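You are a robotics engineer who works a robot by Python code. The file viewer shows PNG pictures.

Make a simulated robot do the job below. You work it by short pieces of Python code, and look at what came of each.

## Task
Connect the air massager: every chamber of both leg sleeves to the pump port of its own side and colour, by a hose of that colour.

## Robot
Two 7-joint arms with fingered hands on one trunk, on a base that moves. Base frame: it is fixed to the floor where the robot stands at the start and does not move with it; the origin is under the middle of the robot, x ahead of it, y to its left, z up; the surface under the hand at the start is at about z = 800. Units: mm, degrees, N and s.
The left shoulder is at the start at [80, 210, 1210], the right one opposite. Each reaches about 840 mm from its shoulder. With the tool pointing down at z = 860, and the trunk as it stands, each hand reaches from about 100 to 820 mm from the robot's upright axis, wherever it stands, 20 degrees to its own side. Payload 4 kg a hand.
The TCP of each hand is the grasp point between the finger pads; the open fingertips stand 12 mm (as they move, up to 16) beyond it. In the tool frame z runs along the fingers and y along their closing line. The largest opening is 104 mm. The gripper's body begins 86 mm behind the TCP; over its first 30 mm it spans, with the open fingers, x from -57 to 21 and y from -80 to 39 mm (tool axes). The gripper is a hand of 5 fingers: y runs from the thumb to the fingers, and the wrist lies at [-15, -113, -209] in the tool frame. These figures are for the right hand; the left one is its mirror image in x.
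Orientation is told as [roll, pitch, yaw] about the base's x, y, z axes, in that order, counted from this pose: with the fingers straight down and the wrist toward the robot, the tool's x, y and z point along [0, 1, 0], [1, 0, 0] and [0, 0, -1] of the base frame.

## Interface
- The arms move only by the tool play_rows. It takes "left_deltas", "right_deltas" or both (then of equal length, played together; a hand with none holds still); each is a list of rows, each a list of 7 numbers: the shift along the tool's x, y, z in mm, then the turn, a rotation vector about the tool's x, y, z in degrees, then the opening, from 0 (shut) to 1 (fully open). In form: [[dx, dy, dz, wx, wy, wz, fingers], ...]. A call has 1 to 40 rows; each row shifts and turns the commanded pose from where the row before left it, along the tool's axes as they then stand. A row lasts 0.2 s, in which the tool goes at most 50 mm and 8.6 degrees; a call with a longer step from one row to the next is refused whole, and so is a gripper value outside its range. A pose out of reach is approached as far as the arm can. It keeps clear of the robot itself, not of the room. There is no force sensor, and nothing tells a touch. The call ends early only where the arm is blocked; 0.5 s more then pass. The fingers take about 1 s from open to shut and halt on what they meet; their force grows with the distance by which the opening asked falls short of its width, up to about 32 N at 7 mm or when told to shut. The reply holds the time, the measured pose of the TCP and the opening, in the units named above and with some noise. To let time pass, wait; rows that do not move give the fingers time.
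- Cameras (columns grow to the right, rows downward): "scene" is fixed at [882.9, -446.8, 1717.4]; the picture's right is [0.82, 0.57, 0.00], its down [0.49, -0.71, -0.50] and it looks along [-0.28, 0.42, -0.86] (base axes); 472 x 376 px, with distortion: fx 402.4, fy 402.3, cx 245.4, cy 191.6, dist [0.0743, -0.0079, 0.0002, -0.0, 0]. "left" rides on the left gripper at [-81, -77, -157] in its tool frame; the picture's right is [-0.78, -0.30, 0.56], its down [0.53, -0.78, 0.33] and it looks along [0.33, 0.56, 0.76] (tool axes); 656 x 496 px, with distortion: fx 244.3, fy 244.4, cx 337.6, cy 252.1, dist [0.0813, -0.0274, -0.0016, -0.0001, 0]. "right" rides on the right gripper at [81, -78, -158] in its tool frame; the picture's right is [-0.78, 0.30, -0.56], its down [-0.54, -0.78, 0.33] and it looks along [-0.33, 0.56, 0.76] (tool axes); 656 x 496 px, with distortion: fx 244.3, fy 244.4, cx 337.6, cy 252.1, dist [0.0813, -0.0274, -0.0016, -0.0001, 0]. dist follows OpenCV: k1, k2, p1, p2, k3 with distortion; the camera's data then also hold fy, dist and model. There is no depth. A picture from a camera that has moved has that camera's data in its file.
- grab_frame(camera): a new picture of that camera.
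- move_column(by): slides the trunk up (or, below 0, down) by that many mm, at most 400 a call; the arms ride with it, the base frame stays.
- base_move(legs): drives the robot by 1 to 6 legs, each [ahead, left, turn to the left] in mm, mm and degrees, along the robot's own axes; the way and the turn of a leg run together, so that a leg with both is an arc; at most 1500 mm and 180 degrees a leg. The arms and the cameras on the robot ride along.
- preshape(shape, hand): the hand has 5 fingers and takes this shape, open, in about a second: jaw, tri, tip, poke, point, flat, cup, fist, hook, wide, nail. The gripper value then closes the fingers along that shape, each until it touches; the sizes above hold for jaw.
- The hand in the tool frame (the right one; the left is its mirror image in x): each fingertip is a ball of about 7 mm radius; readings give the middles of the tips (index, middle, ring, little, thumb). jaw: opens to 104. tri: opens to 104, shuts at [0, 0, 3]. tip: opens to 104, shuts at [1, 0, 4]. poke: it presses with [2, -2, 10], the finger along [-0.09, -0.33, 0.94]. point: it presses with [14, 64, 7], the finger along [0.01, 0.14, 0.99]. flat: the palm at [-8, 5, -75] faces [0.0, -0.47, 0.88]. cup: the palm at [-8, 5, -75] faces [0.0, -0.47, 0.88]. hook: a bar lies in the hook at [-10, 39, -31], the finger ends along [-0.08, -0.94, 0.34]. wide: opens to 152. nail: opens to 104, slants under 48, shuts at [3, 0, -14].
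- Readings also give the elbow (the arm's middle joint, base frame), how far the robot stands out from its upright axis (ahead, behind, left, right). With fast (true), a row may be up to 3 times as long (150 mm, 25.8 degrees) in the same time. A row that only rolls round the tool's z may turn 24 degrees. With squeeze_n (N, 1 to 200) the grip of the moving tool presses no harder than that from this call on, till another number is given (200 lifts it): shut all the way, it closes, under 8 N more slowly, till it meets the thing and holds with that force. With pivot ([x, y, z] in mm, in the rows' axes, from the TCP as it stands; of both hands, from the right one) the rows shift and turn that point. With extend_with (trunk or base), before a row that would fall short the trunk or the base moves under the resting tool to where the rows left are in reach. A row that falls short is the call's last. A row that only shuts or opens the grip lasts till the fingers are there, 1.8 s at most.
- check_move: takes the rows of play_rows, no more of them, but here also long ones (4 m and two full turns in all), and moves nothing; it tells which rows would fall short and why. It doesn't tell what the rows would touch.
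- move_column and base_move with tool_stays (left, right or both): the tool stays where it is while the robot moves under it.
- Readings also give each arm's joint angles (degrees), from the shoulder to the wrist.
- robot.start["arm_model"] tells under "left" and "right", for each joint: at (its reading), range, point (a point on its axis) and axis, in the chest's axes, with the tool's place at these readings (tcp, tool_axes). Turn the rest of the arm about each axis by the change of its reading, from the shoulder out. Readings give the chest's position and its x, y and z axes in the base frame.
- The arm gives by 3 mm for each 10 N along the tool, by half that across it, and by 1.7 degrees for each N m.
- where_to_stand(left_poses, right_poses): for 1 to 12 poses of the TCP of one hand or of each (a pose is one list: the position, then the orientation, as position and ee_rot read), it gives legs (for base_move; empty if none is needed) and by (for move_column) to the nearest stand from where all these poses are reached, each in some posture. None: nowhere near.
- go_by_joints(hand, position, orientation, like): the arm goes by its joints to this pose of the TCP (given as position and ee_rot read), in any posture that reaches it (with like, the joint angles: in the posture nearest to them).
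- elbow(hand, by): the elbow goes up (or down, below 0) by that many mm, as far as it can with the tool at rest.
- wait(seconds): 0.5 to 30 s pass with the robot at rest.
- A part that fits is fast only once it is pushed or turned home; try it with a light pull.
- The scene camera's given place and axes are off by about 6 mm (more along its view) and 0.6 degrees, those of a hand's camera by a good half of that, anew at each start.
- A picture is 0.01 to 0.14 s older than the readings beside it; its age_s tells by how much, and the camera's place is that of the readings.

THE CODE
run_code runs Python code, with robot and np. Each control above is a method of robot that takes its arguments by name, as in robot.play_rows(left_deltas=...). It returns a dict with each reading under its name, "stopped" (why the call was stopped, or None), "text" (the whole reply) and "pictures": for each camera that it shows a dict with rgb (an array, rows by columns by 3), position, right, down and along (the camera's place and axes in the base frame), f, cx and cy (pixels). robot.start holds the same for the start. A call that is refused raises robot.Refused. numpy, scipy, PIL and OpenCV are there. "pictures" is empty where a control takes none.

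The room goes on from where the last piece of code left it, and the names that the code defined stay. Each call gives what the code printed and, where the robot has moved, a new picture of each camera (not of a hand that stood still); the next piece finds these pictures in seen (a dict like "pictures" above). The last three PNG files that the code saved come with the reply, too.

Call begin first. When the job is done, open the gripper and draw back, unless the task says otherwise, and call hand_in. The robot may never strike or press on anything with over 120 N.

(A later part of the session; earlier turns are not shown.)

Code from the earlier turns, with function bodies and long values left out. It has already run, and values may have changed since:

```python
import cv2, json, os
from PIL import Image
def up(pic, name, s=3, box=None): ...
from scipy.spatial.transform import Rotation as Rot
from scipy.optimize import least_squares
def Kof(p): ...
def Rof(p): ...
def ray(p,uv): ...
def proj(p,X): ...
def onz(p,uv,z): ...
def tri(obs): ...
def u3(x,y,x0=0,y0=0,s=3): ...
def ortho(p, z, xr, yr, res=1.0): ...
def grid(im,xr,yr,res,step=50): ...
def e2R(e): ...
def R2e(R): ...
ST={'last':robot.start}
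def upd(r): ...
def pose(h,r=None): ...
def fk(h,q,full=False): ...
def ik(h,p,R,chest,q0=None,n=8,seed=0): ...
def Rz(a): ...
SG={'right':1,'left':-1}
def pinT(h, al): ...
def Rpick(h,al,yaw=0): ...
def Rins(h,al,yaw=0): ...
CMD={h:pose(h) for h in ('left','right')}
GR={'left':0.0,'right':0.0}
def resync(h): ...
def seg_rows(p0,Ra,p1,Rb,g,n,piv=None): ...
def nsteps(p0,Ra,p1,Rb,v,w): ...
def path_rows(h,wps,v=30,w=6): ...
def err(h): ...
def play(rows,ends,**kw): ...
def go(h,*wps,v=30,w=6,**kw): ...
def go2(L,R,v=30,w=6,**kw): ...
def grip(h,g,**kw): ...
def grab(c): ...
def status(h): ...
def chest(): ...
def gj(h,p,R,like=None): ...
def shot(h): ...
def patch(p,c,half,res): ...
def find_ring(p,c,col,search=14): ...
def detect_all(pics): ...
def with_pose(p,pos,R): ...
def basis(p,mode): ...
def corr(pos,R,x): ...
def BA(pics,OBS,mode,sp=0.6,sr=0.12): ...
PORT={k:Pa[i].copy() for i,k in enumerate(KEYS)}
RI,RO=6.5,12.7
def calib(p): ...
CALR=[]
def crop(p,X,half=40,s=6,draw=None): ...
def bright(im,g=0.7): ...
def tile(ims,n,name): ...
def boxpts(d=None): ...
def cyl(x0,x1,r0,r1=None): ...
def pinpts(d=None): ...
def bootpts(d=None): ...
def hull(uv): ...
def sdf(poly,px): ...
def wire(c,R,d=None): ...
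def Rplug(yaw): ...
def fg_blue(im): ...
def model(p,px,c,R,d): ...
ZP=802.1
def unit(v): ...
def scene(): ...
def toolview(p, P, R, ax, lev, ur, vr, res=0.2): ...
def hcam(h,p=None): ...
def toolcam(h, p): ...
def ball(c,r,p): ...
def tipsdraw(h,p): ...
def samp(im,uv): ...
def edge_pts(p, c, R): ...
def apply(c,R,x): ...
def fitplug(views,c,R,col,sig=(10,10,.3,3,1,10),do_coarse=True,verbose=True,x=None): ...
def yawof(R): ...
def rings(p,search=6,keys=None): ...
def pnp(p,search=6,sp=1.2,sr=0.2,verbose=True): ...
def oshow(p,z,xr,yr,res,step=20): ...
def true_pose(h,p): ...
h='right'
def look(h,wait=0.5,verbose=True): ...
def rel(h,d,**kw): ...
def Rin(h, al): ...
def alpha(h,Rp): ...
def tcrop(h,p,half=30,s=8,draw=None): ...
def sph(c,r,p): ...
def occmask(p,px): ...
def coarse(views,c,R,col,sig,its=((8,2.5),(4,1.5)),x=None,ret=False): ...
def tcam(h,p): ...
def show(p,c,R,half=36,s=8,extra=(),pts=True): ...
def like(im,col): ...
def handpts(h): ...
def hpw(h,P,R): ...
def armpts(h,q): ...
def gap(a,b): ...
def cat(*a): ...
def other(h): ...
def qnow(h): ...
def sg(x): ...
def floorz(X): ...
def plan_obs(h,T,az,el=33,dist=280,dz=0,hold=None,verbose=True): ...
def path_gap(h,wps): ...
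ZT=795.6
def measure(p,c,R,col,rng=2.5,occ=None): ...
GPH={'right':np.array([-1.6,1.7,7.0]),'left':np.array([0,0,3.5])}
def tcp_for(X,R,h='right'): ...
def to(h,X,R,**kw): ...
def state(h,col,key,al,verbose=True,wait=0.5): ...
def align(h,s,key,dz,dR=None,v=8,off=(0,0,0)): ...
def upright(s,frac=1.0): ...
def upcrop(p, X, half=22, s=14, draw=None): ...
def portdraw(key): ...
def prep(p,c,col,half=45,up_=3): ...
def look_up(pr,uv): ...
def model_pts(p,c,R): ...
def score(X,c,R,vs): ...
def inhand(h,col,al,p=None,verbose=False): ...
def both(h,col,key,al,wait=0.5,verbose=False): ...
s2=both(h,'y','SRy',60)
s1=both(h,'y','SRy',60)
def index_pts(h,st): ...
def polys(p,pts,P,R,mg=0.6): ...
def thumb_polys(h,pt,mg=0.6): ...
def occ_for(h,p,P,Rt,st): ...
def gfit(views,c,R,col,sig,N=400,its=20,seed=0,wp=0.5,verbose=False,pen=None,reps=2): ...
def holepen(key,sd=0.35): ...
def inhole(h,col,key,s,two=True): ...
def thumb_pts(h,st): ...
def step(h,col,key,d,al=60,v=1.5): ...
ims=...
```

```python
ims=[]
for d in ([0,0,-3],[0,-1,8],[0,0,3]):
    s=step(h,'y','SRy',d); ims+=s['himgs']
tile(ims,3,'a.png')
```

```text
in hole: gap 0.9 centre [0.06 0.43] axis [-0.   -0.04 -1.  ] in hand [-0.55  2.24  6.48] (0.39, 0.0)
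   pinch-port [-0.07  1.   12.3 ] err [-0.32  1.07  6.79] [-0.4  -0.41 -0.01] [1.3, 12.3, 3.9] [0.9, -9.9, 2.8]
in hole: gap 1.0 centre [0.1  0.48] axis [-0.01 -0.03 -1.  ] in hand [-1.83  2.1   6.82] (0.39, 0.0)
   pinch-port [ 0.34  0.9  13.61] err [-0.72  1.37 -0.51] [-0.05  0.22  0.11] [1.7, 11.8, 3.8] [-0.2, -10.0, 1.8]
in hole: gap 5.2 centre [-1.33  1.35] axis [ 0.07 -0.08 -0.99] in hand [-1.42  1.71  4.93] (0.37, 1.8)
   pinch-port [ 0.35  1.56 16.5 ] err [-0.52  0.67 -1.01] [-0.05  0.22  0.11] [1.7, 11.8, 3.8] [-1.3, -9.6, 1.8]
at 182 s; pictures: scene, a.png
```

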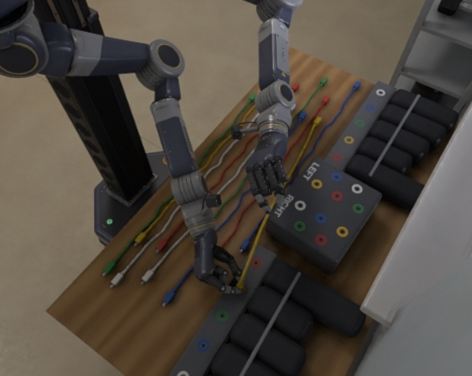

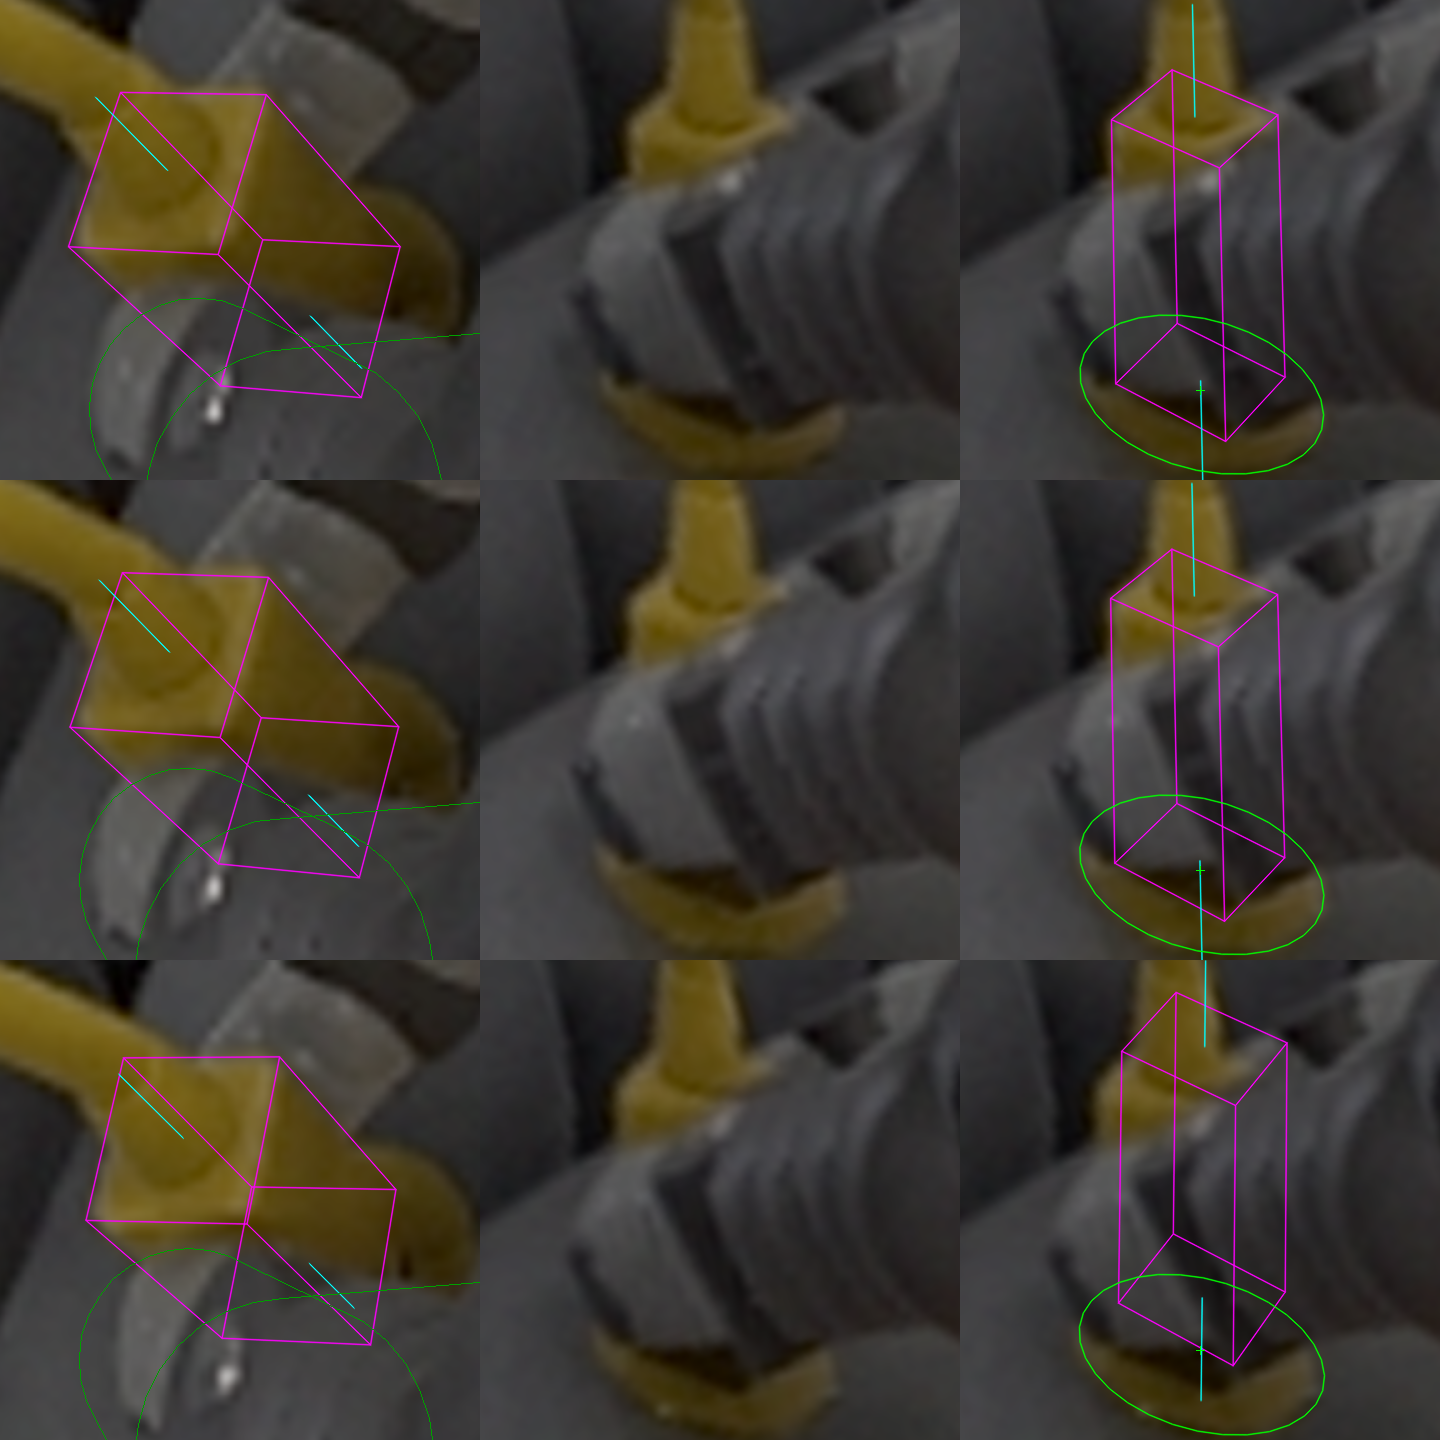

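```python
def track(ref,p,X,half=7):
    u=np.round(proj(ref,X)).astype(int); a=ref['rgb'][u[1]-half:u[1]+half+1,u[0]-half:u[0]+half+1].astype(np.float32)
    m=half+9; b=p['rgb'][u[1]-m:u[1]+m+1,u[0]-m:u[0]+m+1].astype(np.float32)
    f=lambda im: cv2.resize((im[...,0]+im[...,1]-2*im[...,2]),None,fx=8,fy=8,interpolation=cv2.INTER_CUBIC)
    r=cv2.matchTemplate(f(b),f(a),cv2.TM_CCOEFF_NORMED); i,j=np.unravel_index(r.argmax(),r.shape); d=np.array([j,i])/8.-9
    v=proj(ref,np.array(X)+[0,0,1])-proj(ref,X); n=np.array([-v[1],v[0]])
    return np.array([d@v/(v@v),d@n/(n@n)])
ref=s['po']; XR=PORT['SRy']+[0,0,31]; LOG=[]
def probe(d):
    rel(h,d,v=1.5); p=look(h,wait=0,verbose=False); P,Rt=true_pose(h,p); po=hcam('left'); e,er=err(h)
    print('cmd z %.1f'%(CMD[h][0][2]-PORT['SRy'][2]),'pinch',P+Rt@GPH[h]-PORT['SRy'],'err',e,er,'plug',track(ref,po,XR)); LOG.append((p,po))
for dz in (-2,-2,-2,-2,-2,-2,-2): probe([0,0,dz])
for dz in (3,3,2,1,1,1): probe([0,0,dz])
```

```text
cmd z 20.9 pinch [ 0.77  1.45 15.78] err [-1.32 -0.83 -0.01] [-0.24  0.01  0.1 ] plug [-0.29 -0.54]
cmd z 18.9 pinch [-0.46  0.32 14.84] err [-0.62 -1.23  1.49] [-0.34  0.1   0.01] plug [-1.15 -0.04]
cmd z 16.9 pinch [-0.66  0.87 14.83] err [-0.72 -0.83  3.29] [-0.34 -0.    0.  ] plug [-1.04  0.31]
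cmd z 14.9 pinch [-0.51  0.95 14.18] err [-2.12 -1.43  4.49] [-0.32 -0.2  -0.1 ] plug [-1.33 -0.23]
cmd z 12.9 pinch [-0.31  0.67 13.28] err [-2.42 -1.93  5.79] [-0.4  -0.41 -0.21] plug [-1.53 -0.05]
!! far from the aim right [-2.72 -2.13  7.39] [-0.39 -0.51 -0.21] time: 186.2
left_position: [710.1, -87.4, 1011.7]
left_ee_rot: [49.2, -37.7, -97.2]
left_width: 40.8
left_shape: tip
left_fingertips: [[-0.3, 27.8, 3.0], [9.0, -4.7, -46.6], [24.5, -6.9, -55.3], [35.8, -7.3, -60.6], [0.2, -28.9, 2.4]]
left_joint angles: [21.1, 64.8, -90.1, 75.7, 17.2, 5.4, 11.3]
lef
cmd z 10.9 pinch [-0.56  0.47 12.79] err [-2.72 -2.13  7.39] [-0.39 -0.51 -0.21] plug [-1.62  0.48]
!! far from the aim right [-2.32 -1.43  8.19] [-0.57 -0.72 -0.32] time: 186.8
left_position: [709.8, -87.4, 1012.0]
left_ee_rot: [49.2, -37.7, -97.2]
left_width: 40.8
left_shape: tip
left_fingertips: [[-0.3, 27.8, 3.0], [9.0, -4.7, -46.6], [24.5, -6.9, -55.3], [35.8, -7.3, -60.6], [0.2, -28.9, 2.4]]
left_joint angles: [21.0, 64.8, -90.1, 75.7, 17.2, 5.4, 11.3]
lef
cmd z 8.9 pinch [-0.61  0.41 12.5 ] err [-2.32 -1.43  8.19] [-0.57 -0.72 -0.32] plug [-1.31  0.26]
cmd z 11.9 pinch [-0.66  0.42 12.74] err [-2.42 -1.43  5.69] [-0.49 -0.52 -0.31] plug [-1.7   0.63]
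cmd z 14.9 pinch [-0.4   0.48 13.11] err [-3.12 -2.83  3.29] [-0.31 -0.3  -0.11] plug [-1.37  0.91]
cmd z 16.9 pinch [-0.47  0.53 13.82] err [-2.92 -2.73  1.79] [-0.11 -0.28 -0.21] plug [-1.3   1.14]
cmd z 17.9 pinch [-0.37  0.6  14.29] err [-1.82 -0.83  2.59] [-0.03 -0.07 -0.2 ] plug [-1.35  0.53]
cmd z 18.9 pinch [-0.37  0.6  14.4 ] err [-1.82 -0.83  1.69] [-0.24  0.01 -0.1 ] plug [-1.2   0.61]
cmd z 19.9 pinch [-0.38  0.57 14.32] err [-1.92 -0.83  0.79] [-0.14  0.02 -0.2 ] plug [-1.25  0.88]
at 190 s; pictures: scene
```

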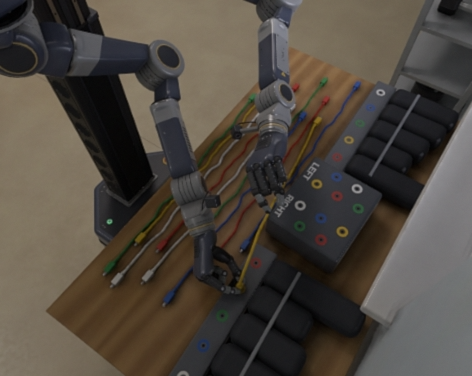

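```python
def ringshift(ref,p,key='SRr'):
    a=find_ring(ref,PORT[key],key[2],6);b=find_ring(p,PORT[key],key[2],6); d=b['uv']-a['uv']
    v=proj(ref,XR+[0,0,1])-proj(ref,XR); n=np.array([-v[1],v[0]]); return np.array([d@v/(v@v),d@n/(n@n)])
print([ (track(ref,po,XR)-ringshift(ref,po)).round(2).tolist() for p,po in LOG])
def probe(d):
    rel(h,d,v=1.5); p=look(h,wait=0.5,verbose=False); P,Rt=true_pose(h,p); po=hcam('left'); e,er=err(h)
    print('cmd z %.1f'%(CMD[h][0][2]-PORT['SRy'][2]),'pinch',P+Rt@GPH[h]-PORT['SRy'],'err',e,er,'plug',track(ref,po,XR)-ringshift(ref,po)); LOG.append((p,po))
for dz in (1,1,1,1): probe([0,0,dz])
tile([upcrop(pnp(LOG[i][1],verbose=False),PORT['SRy']+[0,0,16],24,10) for i in (6,12,14,16)],4,'a.png')
```

```text
[[0.35, -0.56], [-0.57, 0.2], [-0.52, 0.36], [-0.81, 0.09], [-0.93, 0.41], [-1.04, 0.76], [-0.6, 0.77], [-1.07, 0.93], [-0.7, 1.1], [-0.53, 1.18], [-0.49, 0.93], [-0.38, 0.93], [-0.44, 0.99]]
cmd z 20.9 pinch [-0.05  0.53 14.9 ] err [-0.52 -1.73 -2.21] [-0.05  0.22 -0.19] plug [-0.02  0.78]
cmd z 21.9 pinch [ 0.5   0.83 15.41] err [-0.12 -1.53 -1.01] [ 0.05  0.13 -0.09] plug [0.07 0.13]
cmd z 22.9 pinch [ 0.84  0.95 15.71] err [ 0.38 -1.13 -1.61] [ 0.05  0.13 -0.09] plug [ 0.3 -0.2]
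cmd z 23.9 pinch [ 0.93  0.85 15.93] err [ 1.08  0.37 -1.91] [ 0.05  0.23 -0.09] plug [-0.11 -0.18]
at 194 s; pictures: scene, a.png
```

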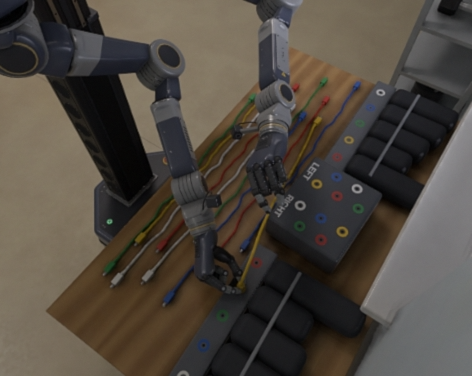

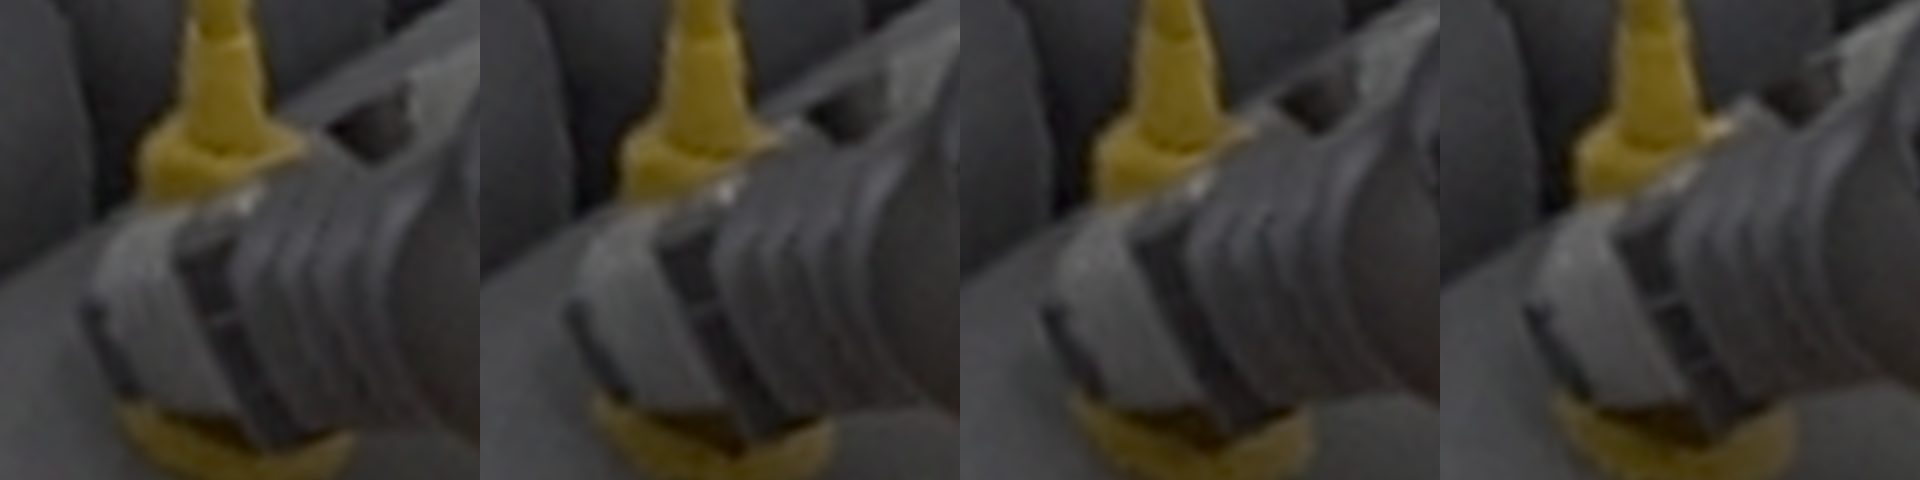

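```python
for dz in (1,1,1): probe([0,0,dz])
tile([upcrop(pnp(LOG[i][1],verbose=False),PORT['SRy']+[0,0,16],24,10) for i in (6,17,18,19)],4,'a.png')
```

```text
cmd z 24.9 pinch [ 0.17  0.78 16.14] err [ 0.38 -0.53 -3.41] [0.05 0.23 0.01] plug [-0.26  0.27]
Traceback (most recent call last):
  File "code45", line 2, in <module>
    for dz in (1,1,1): probe([0,0,dz])
                       ~~~~~^^^^^^^^^^
  File "code44", line 8, in probe
    print('cmd z %.1f'%(CMD[h][0][2]-PORT['SRy'][2]),'pinch',P+Rt@GPH[h]-PORT['SRy'],'err',e,er,'plug',track(ref,po,XR)-ringshift(ref,po)); LOG.append((p,po))
                                                                                                                        ~~~~~~~~~^^^^^^^^
  File "code44", line 3, in ringshift
    a=find_ring(ref,PORT[key],key[2],6);b=find_ring(p,PORT[key],key[2],6); d=b['uv']-a['uv']
                                                                             ~^^^^^^
TypeError: 'NoneType' object is not subscriptable
at 196 s; pictures: scene
```

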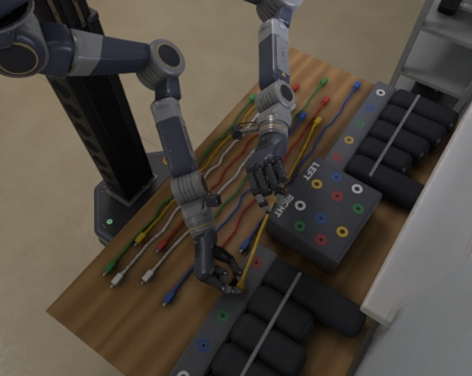

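```python
p=look(h); P,Rt=true_pose(h,p); po=look('left',wait=0); print('cmd z %.1f'%(CMD[h][0][2]-PORT['SRy'][2]),'pinch',P+Rt@GPH[h]-PORT['SRy'],err(h))
tile([upcrop(pnp(LOG[i][1],verbose=False),PORT['SRy']+[0,0,16],24,10) for i in (6,17)]+[upcrop(po,PORT['SRy']+[0,0,16],24,10),tcrop(h,p,24,10)],4,'a.png')
up(po,'b.png',2)
```

```text
pnp right ['SRr', 'SRb', 'SRw'] shift [ 0.59  1.31 -2.78] rot [-0.08  0.27  0.42] rms 0.13
right true tcp [ 716.94 -216.17  846.66] [ 59.26   2.79 -85.31] off [-0.98  0.9  -4.55]
pnp: no rings
left true tcp [ 711.49  -86.03 1010.  ] [ 49.23 -37.74 -97.31] off [ 0.84 -1.14  0.26]
cmd z 25.9 pinch [ 0.4   0.6  16.34] (array([-0.52, -1.73, -1.11]), array([0.05, 0.23, 0.01]))
at 196 s; pictures: scene, a.png, b.png
```

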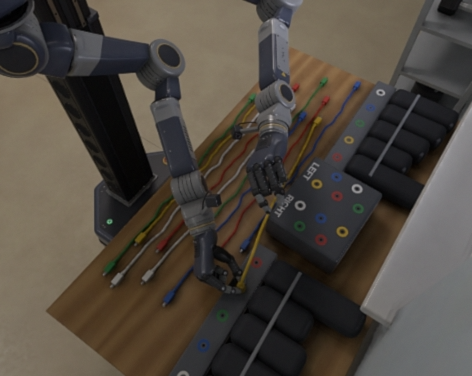

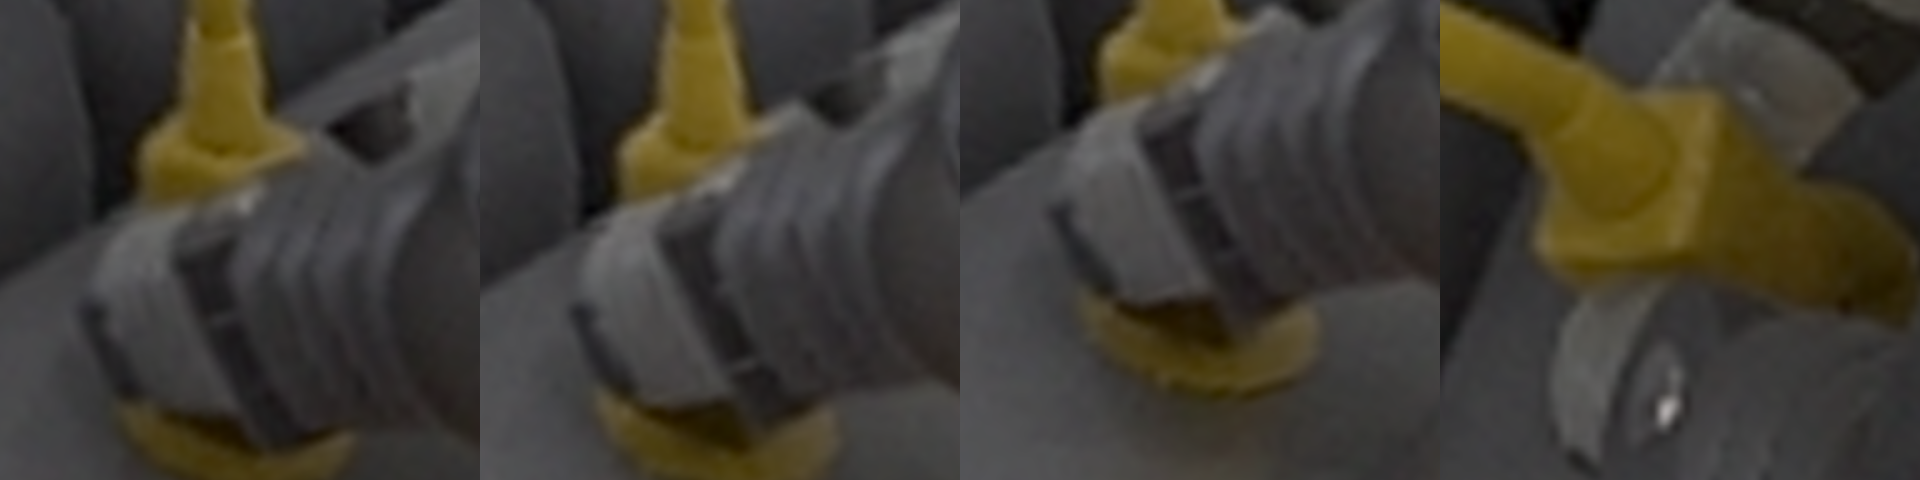

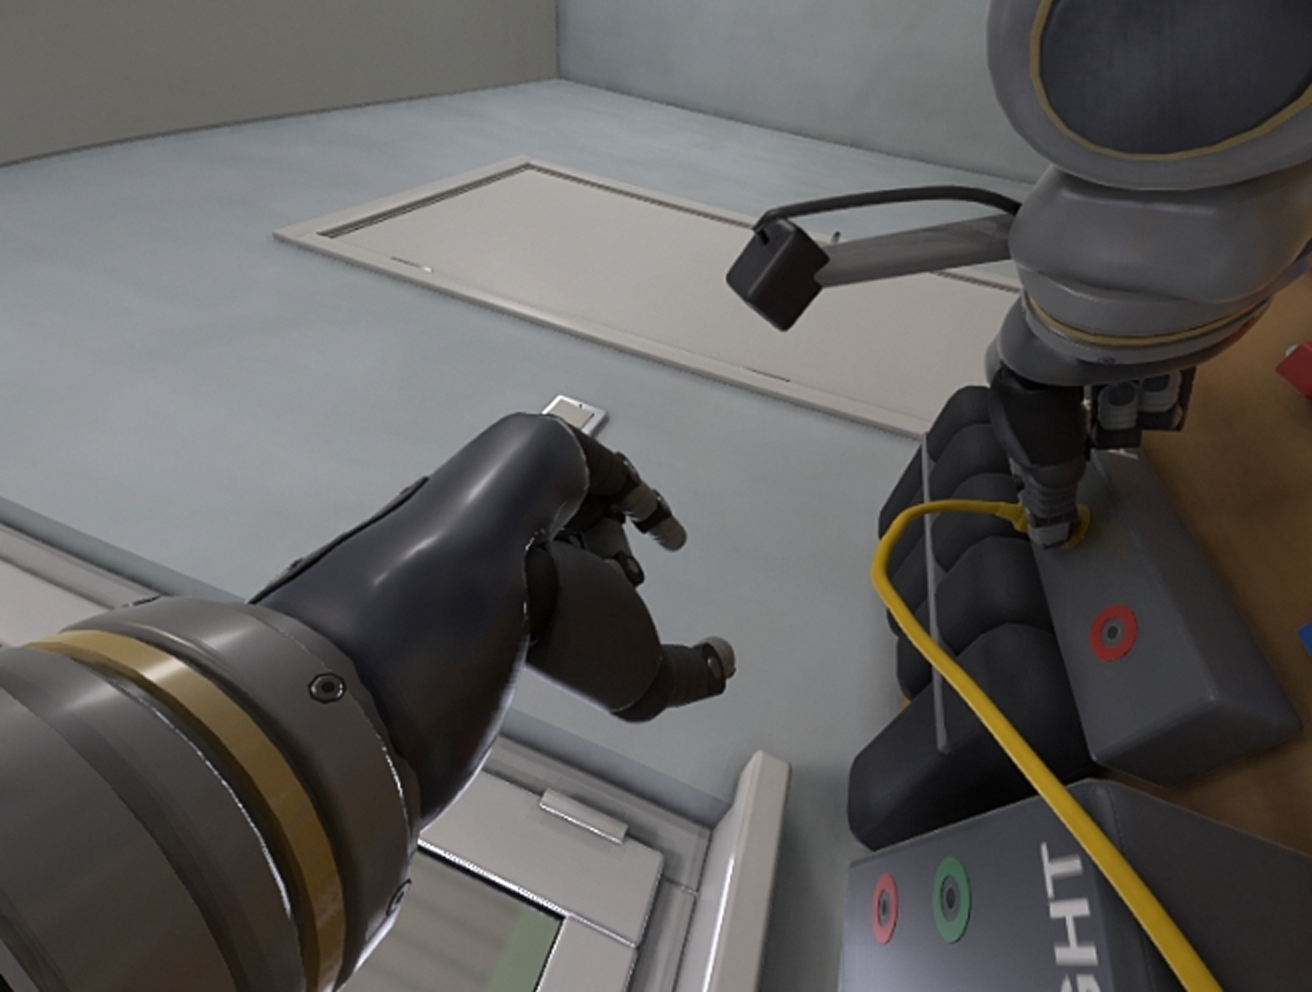

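```python
def pnp(p,search=12,sp=1.5,sr=0.25,verbose=True):
    rs=rings(p,search)
    if not rs:
        if verbose: print('pnp: no rings')
        return p
    X=np.array([PORT[k] for k in rs]); uv=np.array([d['uv'] for d in rs.values()]); pos,R=p['position'],Rof(p); s=np.array([sp]*3+[sr]*3)
    def f(x): return np.r_[(proj(with_pose(p,*corr(pos,R,x)),X)-uv).ravel()/0.12,x/s]
    o=least_squares(f,np.zeros(6),loss='soft_l1',f_scale=2); q=with_pose(p,*corr(pos,R,o.x)); q['nr']=len(rs)
    if verbose: print('pnp',p['cam'],' '.join(rs),'shift',q['position']-pos,'rot',o.x[3:],'rms',round(float(np.std(o.fun[:-6])*.12),2))
    return q
rel(h,[0,0,-7],v=2)
grip(h,0.27); upd(robot.wait(seconds=0.5))
hdir=lambda h: unit(CMD[h][1][:,2]*[1,1,0])
rel(h,-22*hdir(h)+[0,0,8],v=8); rel(h,-40*hdir(h)+[0,0,50],v=20)
p=look(h); po=look('left',wait=0)
def seated(views,key,col,yaw0):
    best=None
    for yw in yaw0:
        y=np.array([np.cos(np.radians(yw)),np.sin(np.radians(yw)),0]); a=np.array([0,0,-1.]); R0_=np.stack([a,y,np.cross(a,y)],1)
        c,R=gfit(views,PORT[key]+[0,0,13],R0_,'Y' if col=='y' else col,(2.5,1,1,12,3,3),pen=holepen(key,0.5),reps=1)
        if best is None or ST['gs'][0]>best[0]: best=(ST['gs'][0],c,R)
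    sc,c,R=best; print(key,'gap %.1f'%(c[2]-PORT[key][2]-12.5),'centre',(c-PORT[key])[:2],'axis',R[:,0],'score',sc)
    return c,R
c,R=seated([p,po],'SRy','y',[-5]); X=PORT['SRy']+[0,0,14]
tile([upcrop(q,X,24,10,d) for q in (p,po) for d in (None,wire(c,R))],4,'a.png')
```

```text
pnp right SRr SRb SRw shift [1.69 3.11 0.58] rot [-0.1  -0.01  0.58] rms 0.07
right true tcp [ 655.36 -222.24  901.38] [ 59.56   2.74 -85.33] off [-0.96  1.88 -0.83]
pnp left PRr PRg SRr SRg shift [ 1.71  0.97 -5.5 ] rot [ 0.3   0.15 -0.12] rms 0.48
left true tcp [ 712.12  -85.92 1004.7 ] [ 49.16 -37.77 -97.61] off [ 1.48 -1.04 -5.04]
SRy gap 1.2 centre [1.01 0.2 ] axis [-0.07 -0.   -1.  ] score 0.55
at 202 s; pictures: scene, right, a.png
```

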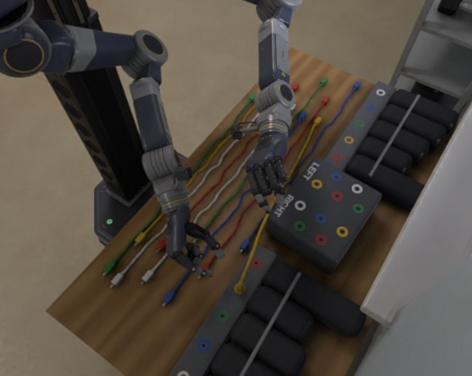

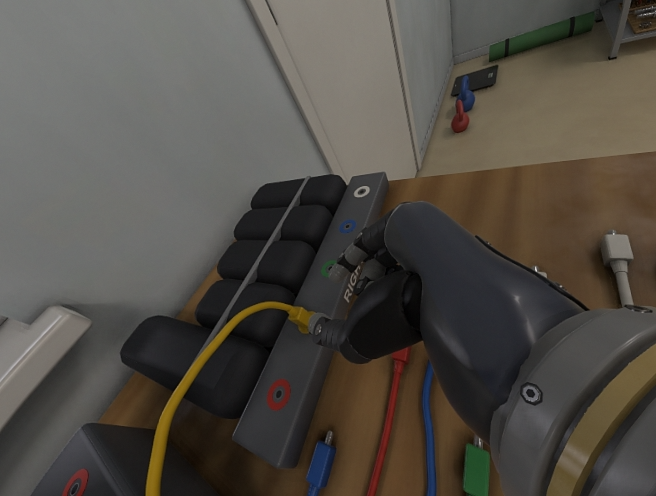

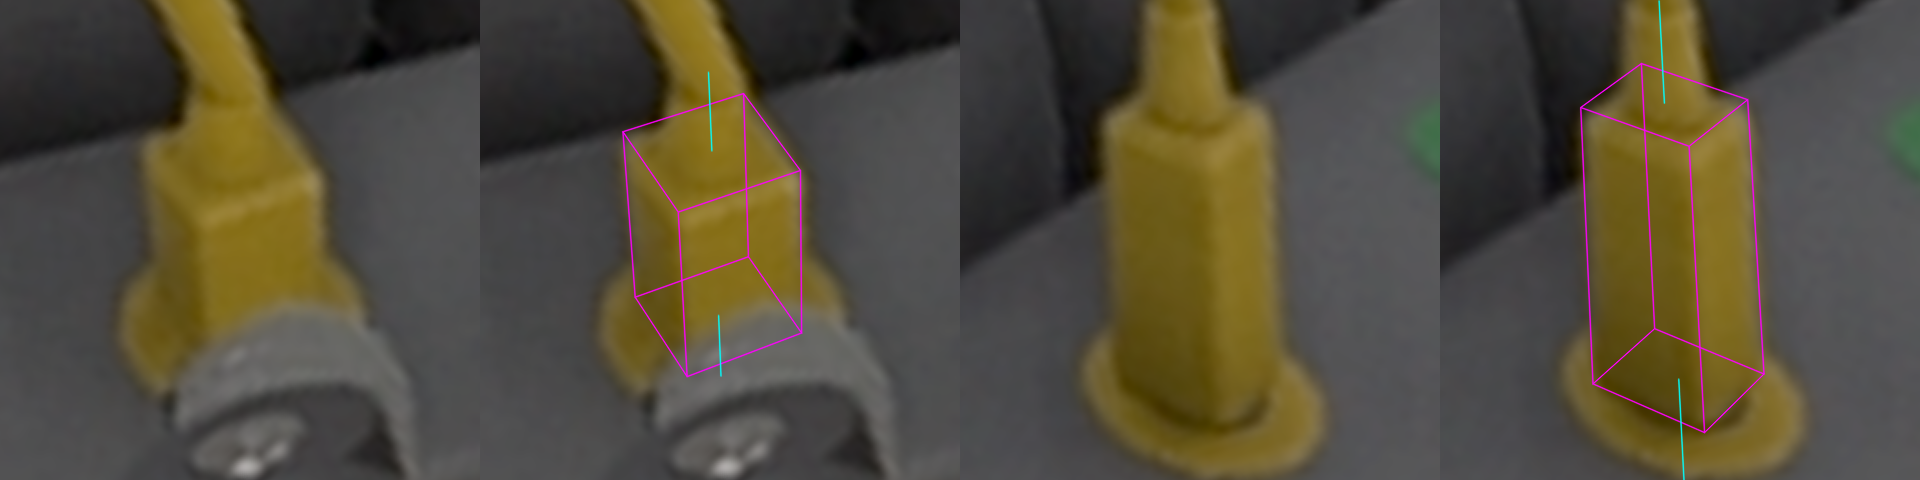

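```python
FILLED={'SRy'}
PORT0={k:v.copy() for k,v in PORT.items()}
def body(k): return 'P' if k[0]=='P' else k[:2]
SCREF=rings(CALR[-1],8); 
def survey(verbose=True,apply_=False):
    sc=[scene() for i in range(3)]; p=dict(sc[0]); p['rgb']=np.mean([q['rgb'] for q in sc],0).astype(np.uint8)
    rs=rings(p,14); out={}
    for b in ('P','SL','SR'):
        ks=[k for k in rs if body(k)==b and k in SCREF and k not in FILLED]
        print(b,' '.join('%s(%.1f,%.1f)'%(k,*(rs[k]['xy']-SCREF[k]['xy'])) for k in ks))
    return p,rs
p,rs=survey(); print(list(SCREF))
```

```text
P PLw(-0.0,0.0) PRw(0.0,-0.0)
SL SLw(-0.1,-0.0)
SR SRb(0.1,-2.5)
['PLw', 'PRw', 'SLw', 'SRy', 'SRg', 'SRb']
at 202 s; pictures: none, as the robot has not moved
```

```python
def rings(p,search=12,keys=None):
    out={}; sc=p['cam']=='scene'
    for k in keys or PORT:
        if k in FILLED and not p.get('old'): continue
        u=proj(p,PORT[k]); H,W=p['rgb'].shape[:2]
        if not(0<u[0]<W and 0<u[1]<H): continue
        d=find_ring(p,PORT[k],k[2],search)
        if d and d['q']<0.13 and d['ncc']>0.85 and abs(d['ro']-RO)<(2.5 if sc else 0.8) and abs(d['ri']-RI)<(3.5 if sc else 1.0): out[k]=d
    return out
SCREF=rings(dict(CALR[-1],old=True),8); print(list(SCREF))
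def survey(apply_=True):
    sc=[scene() for i in range(2)]; p=dict(sc[0]); p['rgb']=np.mean([q['rgb'] for q in sc],0).astype(np.uint8)
    rs=rings(p,14)
    for b in ('P','SL','SR'):
        ks=[k for k in rs if body(k)==b and k in SCREF]
        print(b,' '.join('%s(%.1f,%.1f)'%(k,*(rs[k]['xy']-SCREF[k]['xy'])) for k in ks))
        if apply_ and len(ks)>=2:
            A=np.array([PORT0[k][:2] for k in ks]); B=A+np.array([rs[k]['xy']-SCREF[k]['xy'] for k in ks]); a,b_=A.mean(0),B.mean(0)
            M=(A-a).T@(B-b_); th=np.arctan2(M[0,1]-M[1,0],M[0,0]+M[1,1]); R2_=Rz(np.degrees(th))[:2,:2]
            if np.abs(B-A).max()>0.6:
                for k in PORT:
                    if body(k)==b: PORT[k][:2]=R2_@(PORT0[k][:2]-a)+b_
                print('   updated, turn %.2f'%np.degrees(th))
    return p
p=survey()
po=look('left'); p=look('right')
```

```text
['PLw', 'PLg', 'PLr', 'PLb', 'PLy', 'PRy', 'PRr', 'PRb', 'PRg', 'PRw', 'SLr', 'SLw', 'SRr', 'SRy', 'SRg', 'SRb']
P PLw(-0.0,0.0) PLg(0.0,0.0) PLr(-0.1,0.0) PLb(-0.0,-0.0) PLy(-0.0,-0.0) PRy(-0.0,-0.0) PRr(0.1,0.1) PRb(-0.0,0.0) PRg(-0.1,0.0) PRw(0.0,-0.0)
SL SLw(-0.1,-0.1)
SR SRg(-0.6,-2.4) SRb(0.1,-2.5)
   updated, turn 0.54
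pnp left PRr PRg SRr SRg shift [-1.83  1.03 -2.55] rot [-0.    0.25 -0.28] rms 0.05
left true tcp [ 709.11  -85.22 1006.77] [ 48.82 -37.82 -97.17] off [-1.53 -0.33 -2.96]
pnp right SRr SRb SRw shift [ 1.2   0.69 -0.06] rot [-0.07 -0.09  0.14] rms 0.02
right true tcp [ 655.07 -224.92  900.36] [ 59.4   2.5 -85. ] off [-1.26 -0.8  -1.85]
at 203 s; pictures: scene
```

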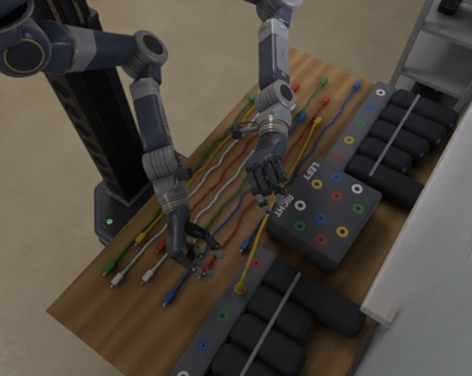

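```python
PARK={'right':([560,-330,1030],e2R([20,-15,0])),'left':([560,414,1030],e2R([-20,-15,0]))}
GR['left']=0.24; GR['right']=0.24
go('left',([620,60,1050],e2R([20,-25,-50])),([600,220,1000],e2R([10,-10,-10])),v=35,w=7); status('left')
go('right',([600,-260,980],Rins('right',40,-50)),PARK['right'],v=35,w=7); status('right')
def topview(xr=(380,900),yr=(-500,560),z=ZP+3,res=0.6,name='a.png'):
    p=scene(); Image.fromarray(bright(grid(ortho(p,z,xr,yr,res),xr,yr,res))).save(name); return p
sc=topview()
```

```text
left [599.6 222.7 998.3] [  9.8 -10.2 -10.2] w 25.0 q [ 54.   64.2 -80.9 120.5  30.1 -83.9  42.9] el [ 326.5  482.6 1073.7] err [-0.4  2.7 -1.7] [-0.23 -0.16 -0.24]
right [ 560.3 -331.3 1030.5] [ 19.9 -14.4   0.3] w 26.6 q [  21.7   38.3   35.1  106.2   34.8 -115.5  -28. ] el [ 347.2 -222.2  965.4] err [ 0.3 -1.3  0.5] [-0.1   0.6   0.27]
at 209 s; pictures: scene, right, left, a.png
```

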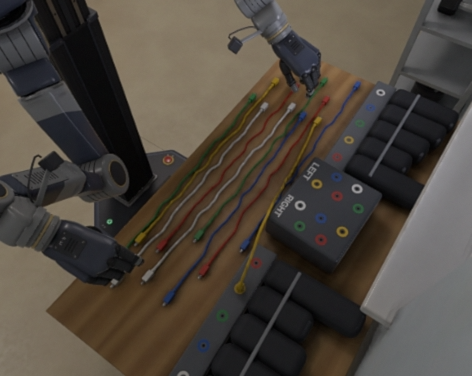

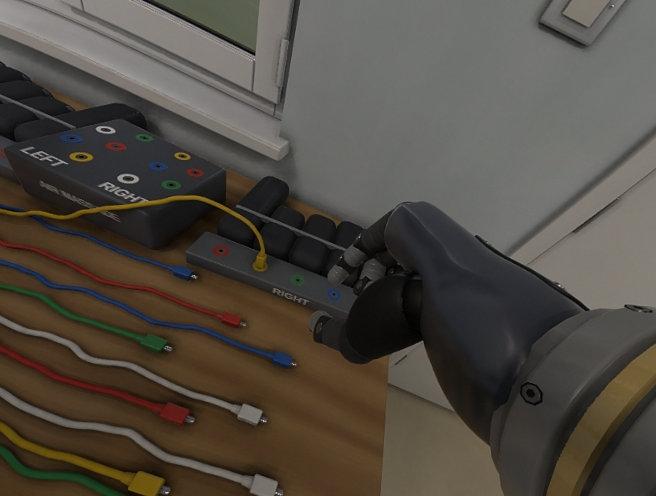

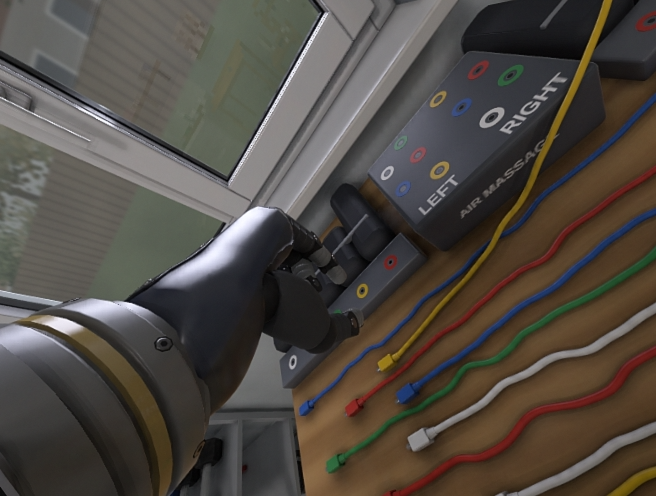

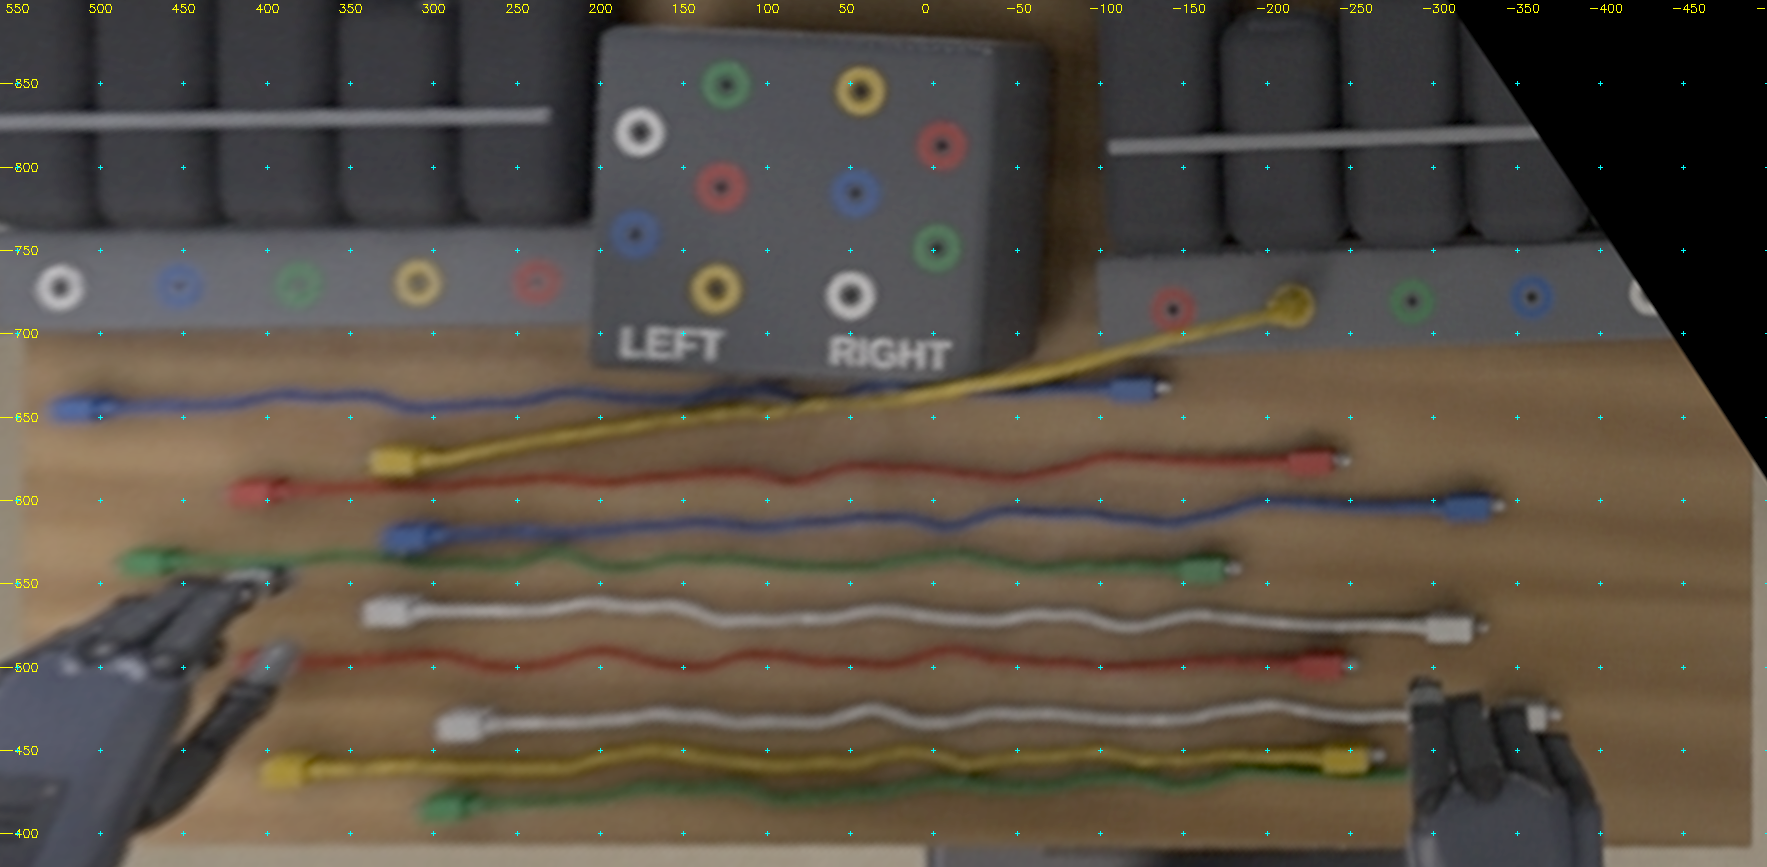

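```python
h='left'
def locate(views,col,xy,yaw,sig=(4,4,.4,4,1.5,6)):
    c,R=gfit(views,[xy[0],xy[1],ZP],Rz(yaw),col,sig); print('plug',c,'yaw %.1f'%yawof(R),'roll %.1f'%np.degrees(np.arcsin(R[2,1])),'pitch %.1f'%np.degrees(np.arcsin(R[2,0])),ST['gs']); return c,R
def Rp(h,al,plugyaw): return Rpick(h,al,plugyaw+90*SG[h])
p0=look(h)
R=Rp(h,40,94); to(h,[628,340,875],R,v=25); status(h)
p=look(h); c,Rc=locate([p0,p],'y',(624,322),95)
pt=toolcam(h,p)
tile([show(p0,c,Rc,30,8),show(p,c,Rc,30,8),crop(dict(pt,rgb=bright(p['rgb'])),GPH[h],40,6,tipsdraw(h,pt))[0]],3,'a.png')
Image.fromarray(oshow(p0,ZT+3,(550,720),(220,450),0.25)).save('b.png')
```

```text
pnp left PLw PLg PLr PLb PLy PRy PRr PRb PRg PRw SLr SLy SLw shift [-0.4   0.19 -0.63] rot [0.01 0.06 0.03] rms 0.03
left true tcp [598.6  219.75 997.68] [  9.87 -10.14 -10.45] off [-1.4  -0.25 -2.32]
left [630.3 334.  879. ] [49.9 -0.2  3.7] w 25.0 q [  39.    64.2 -104.7   91.2    7.4  -98.1   47.3] el [ 385.1  439.8 1084.2] err [ 0.71 -3.57 -0.57] [-0.09 -0.21 -0.3 ]
pnp left SLr SLy SLg shift [-1.48 -3.25 -1.69] rot [0.14 0.12 0.14] rms 0.01
left true tcp [630.13 330.27 877.35] [49.65  0.03  3.45] off [ 0.54 -7.31 -2.22]
plug [623.9  322.31 802.3 ] yaw 88.5 roll 0.1 pitch 0.4 (0.65, 0.0)
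at 212 s; pictures: scene, left, a.png, b.png
```

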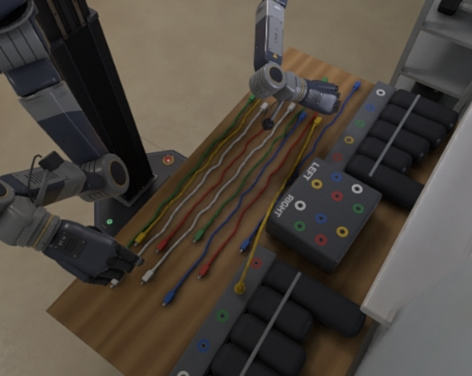

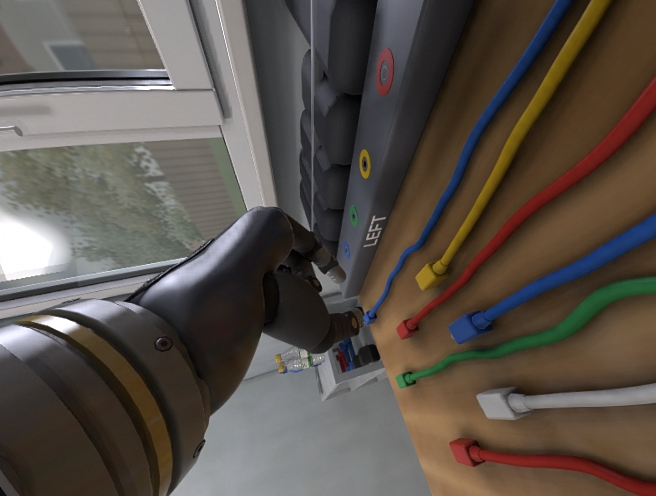

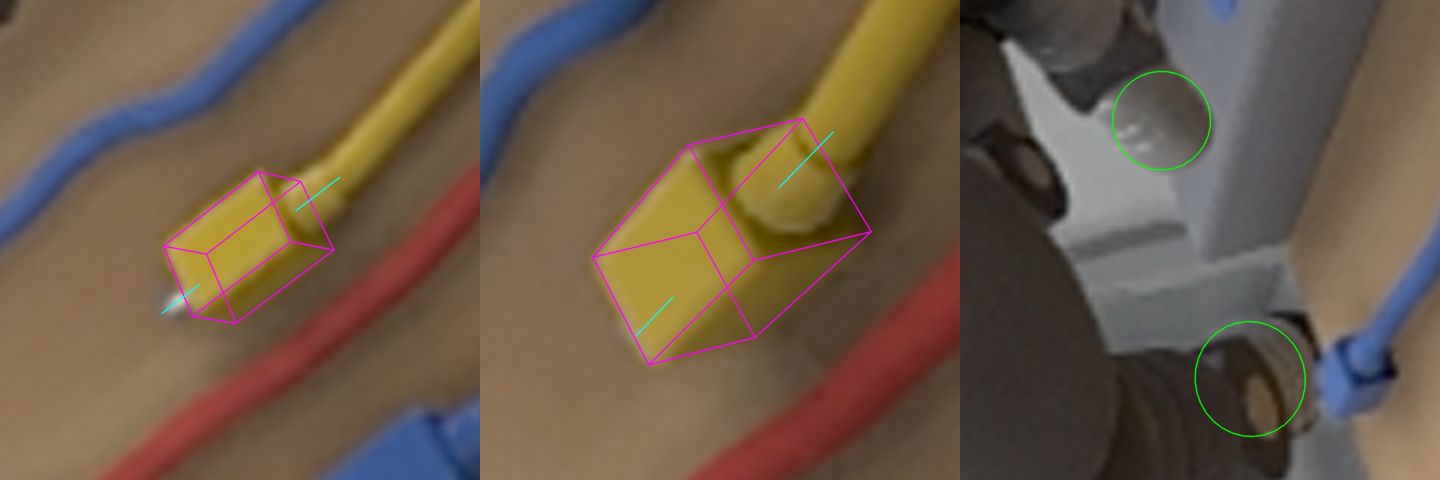

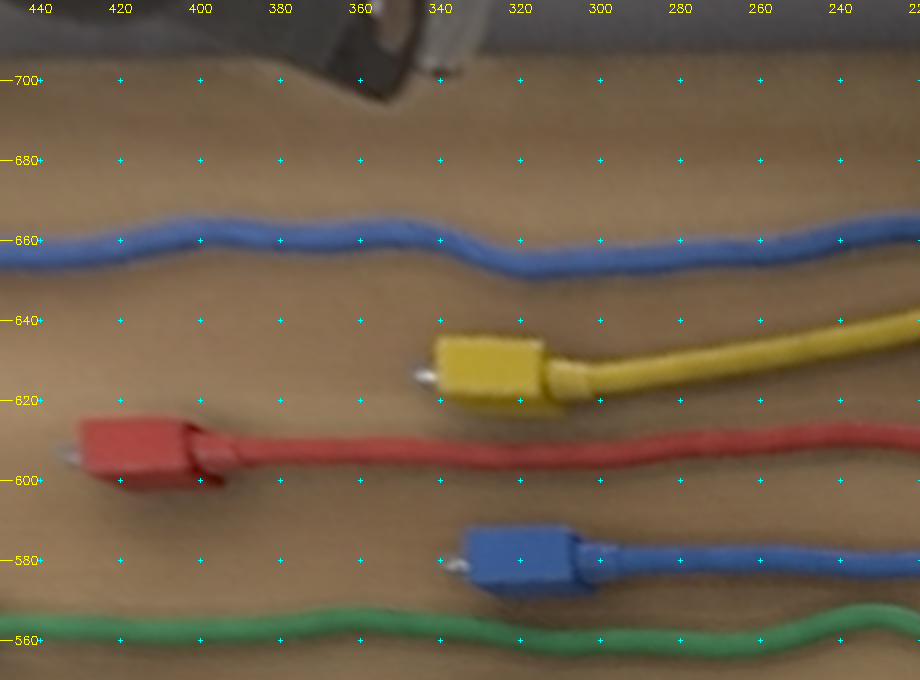

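```python
R=Rp(h,40,90); grip(h,0.125)
to(h,[634,366,ZT+45],R,v=20); p=look(h)
to(h,[634,366,ZT+9.0],R,v=6); status(h); pa=look(h)
to(h,[624.5,366,ZT+9.0],R,v=4); grip(h,0.22)
to(h,[624.5,322,ZT+9.0],R,v=8); status(h); pb=look(h); print(ST['last']['left_fingertips'])
pt=tcam(h,pb); Rt=pose(h)[1]
ct,Rpt=gfit([pt],GPH[h],Rt.T@Rc,'y',(4,3,3,2,2,3),verbose=True); print(ct,Rt@(ct-GPH[h]))
tile([tcrop(h,pa,48,5),tcrop(h,pb,48,5),show(pt,ct,Rpt,30,8)],3,'a.png')
```

```text
pnp left SLy shift [ 1.37 -2.96 -2.25] rot [0.29 0.16 0.08] rms 0.01
left true tcp [636.13 366.57 843.69] [49.72  0.34 -0.49] off [ 2.67 -4.06 -1.38]
left [631.8 364.3 810.7] [49.9  0.1  0. ] w 13.8 q [  44.7   59.8 -113.3   84.9    0.9  -85.1   50.4] el [ 361.4  448.2 1064.1] err [ 0.47 -3.08  2.47] [-0.1  0.1  0. ]
pnp: no rings
left true tcp [632.06 366.46 809.74] [49.98  0.1  -0.17] off [ 0.73 -0.91  1.51]
left [623.5 322.1 810.2] [50.   0.1 -0.2] w 23.4 q [  38.    57.2 -111.1   84.6    0.7  -91.    51.8] el [ 376.4  422.8 1053.3] err [ 1.67 -1.28  1.97] [ 0.   0.1 -0.2]
pnp: no rings
left true tcp [624.44 320.5  810.43] [50.05  0.05 -0.25] off [ 2.61 -2.87  2.2 ]
[[-0.5, 18.1, 4.5], [7.7, -4.0, -46.5], [23.9, -6.8, -55.3], [36.5, -8.1, -61.9], [-0.4, -19.2, 2.3]]
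gfit [(0.529, array([ 1.78,  0.45, -2.67,  0.81, -0.19, -1.05])), (0.529, array([ 1.79,  0.45, -2.67,  0.84, -0.2 , -1.01]))]
[-0.88 -0.41  6.6 ] [-0.41  1.81 -2.66]
at 222 s; pictures: scene, left, a.png
```

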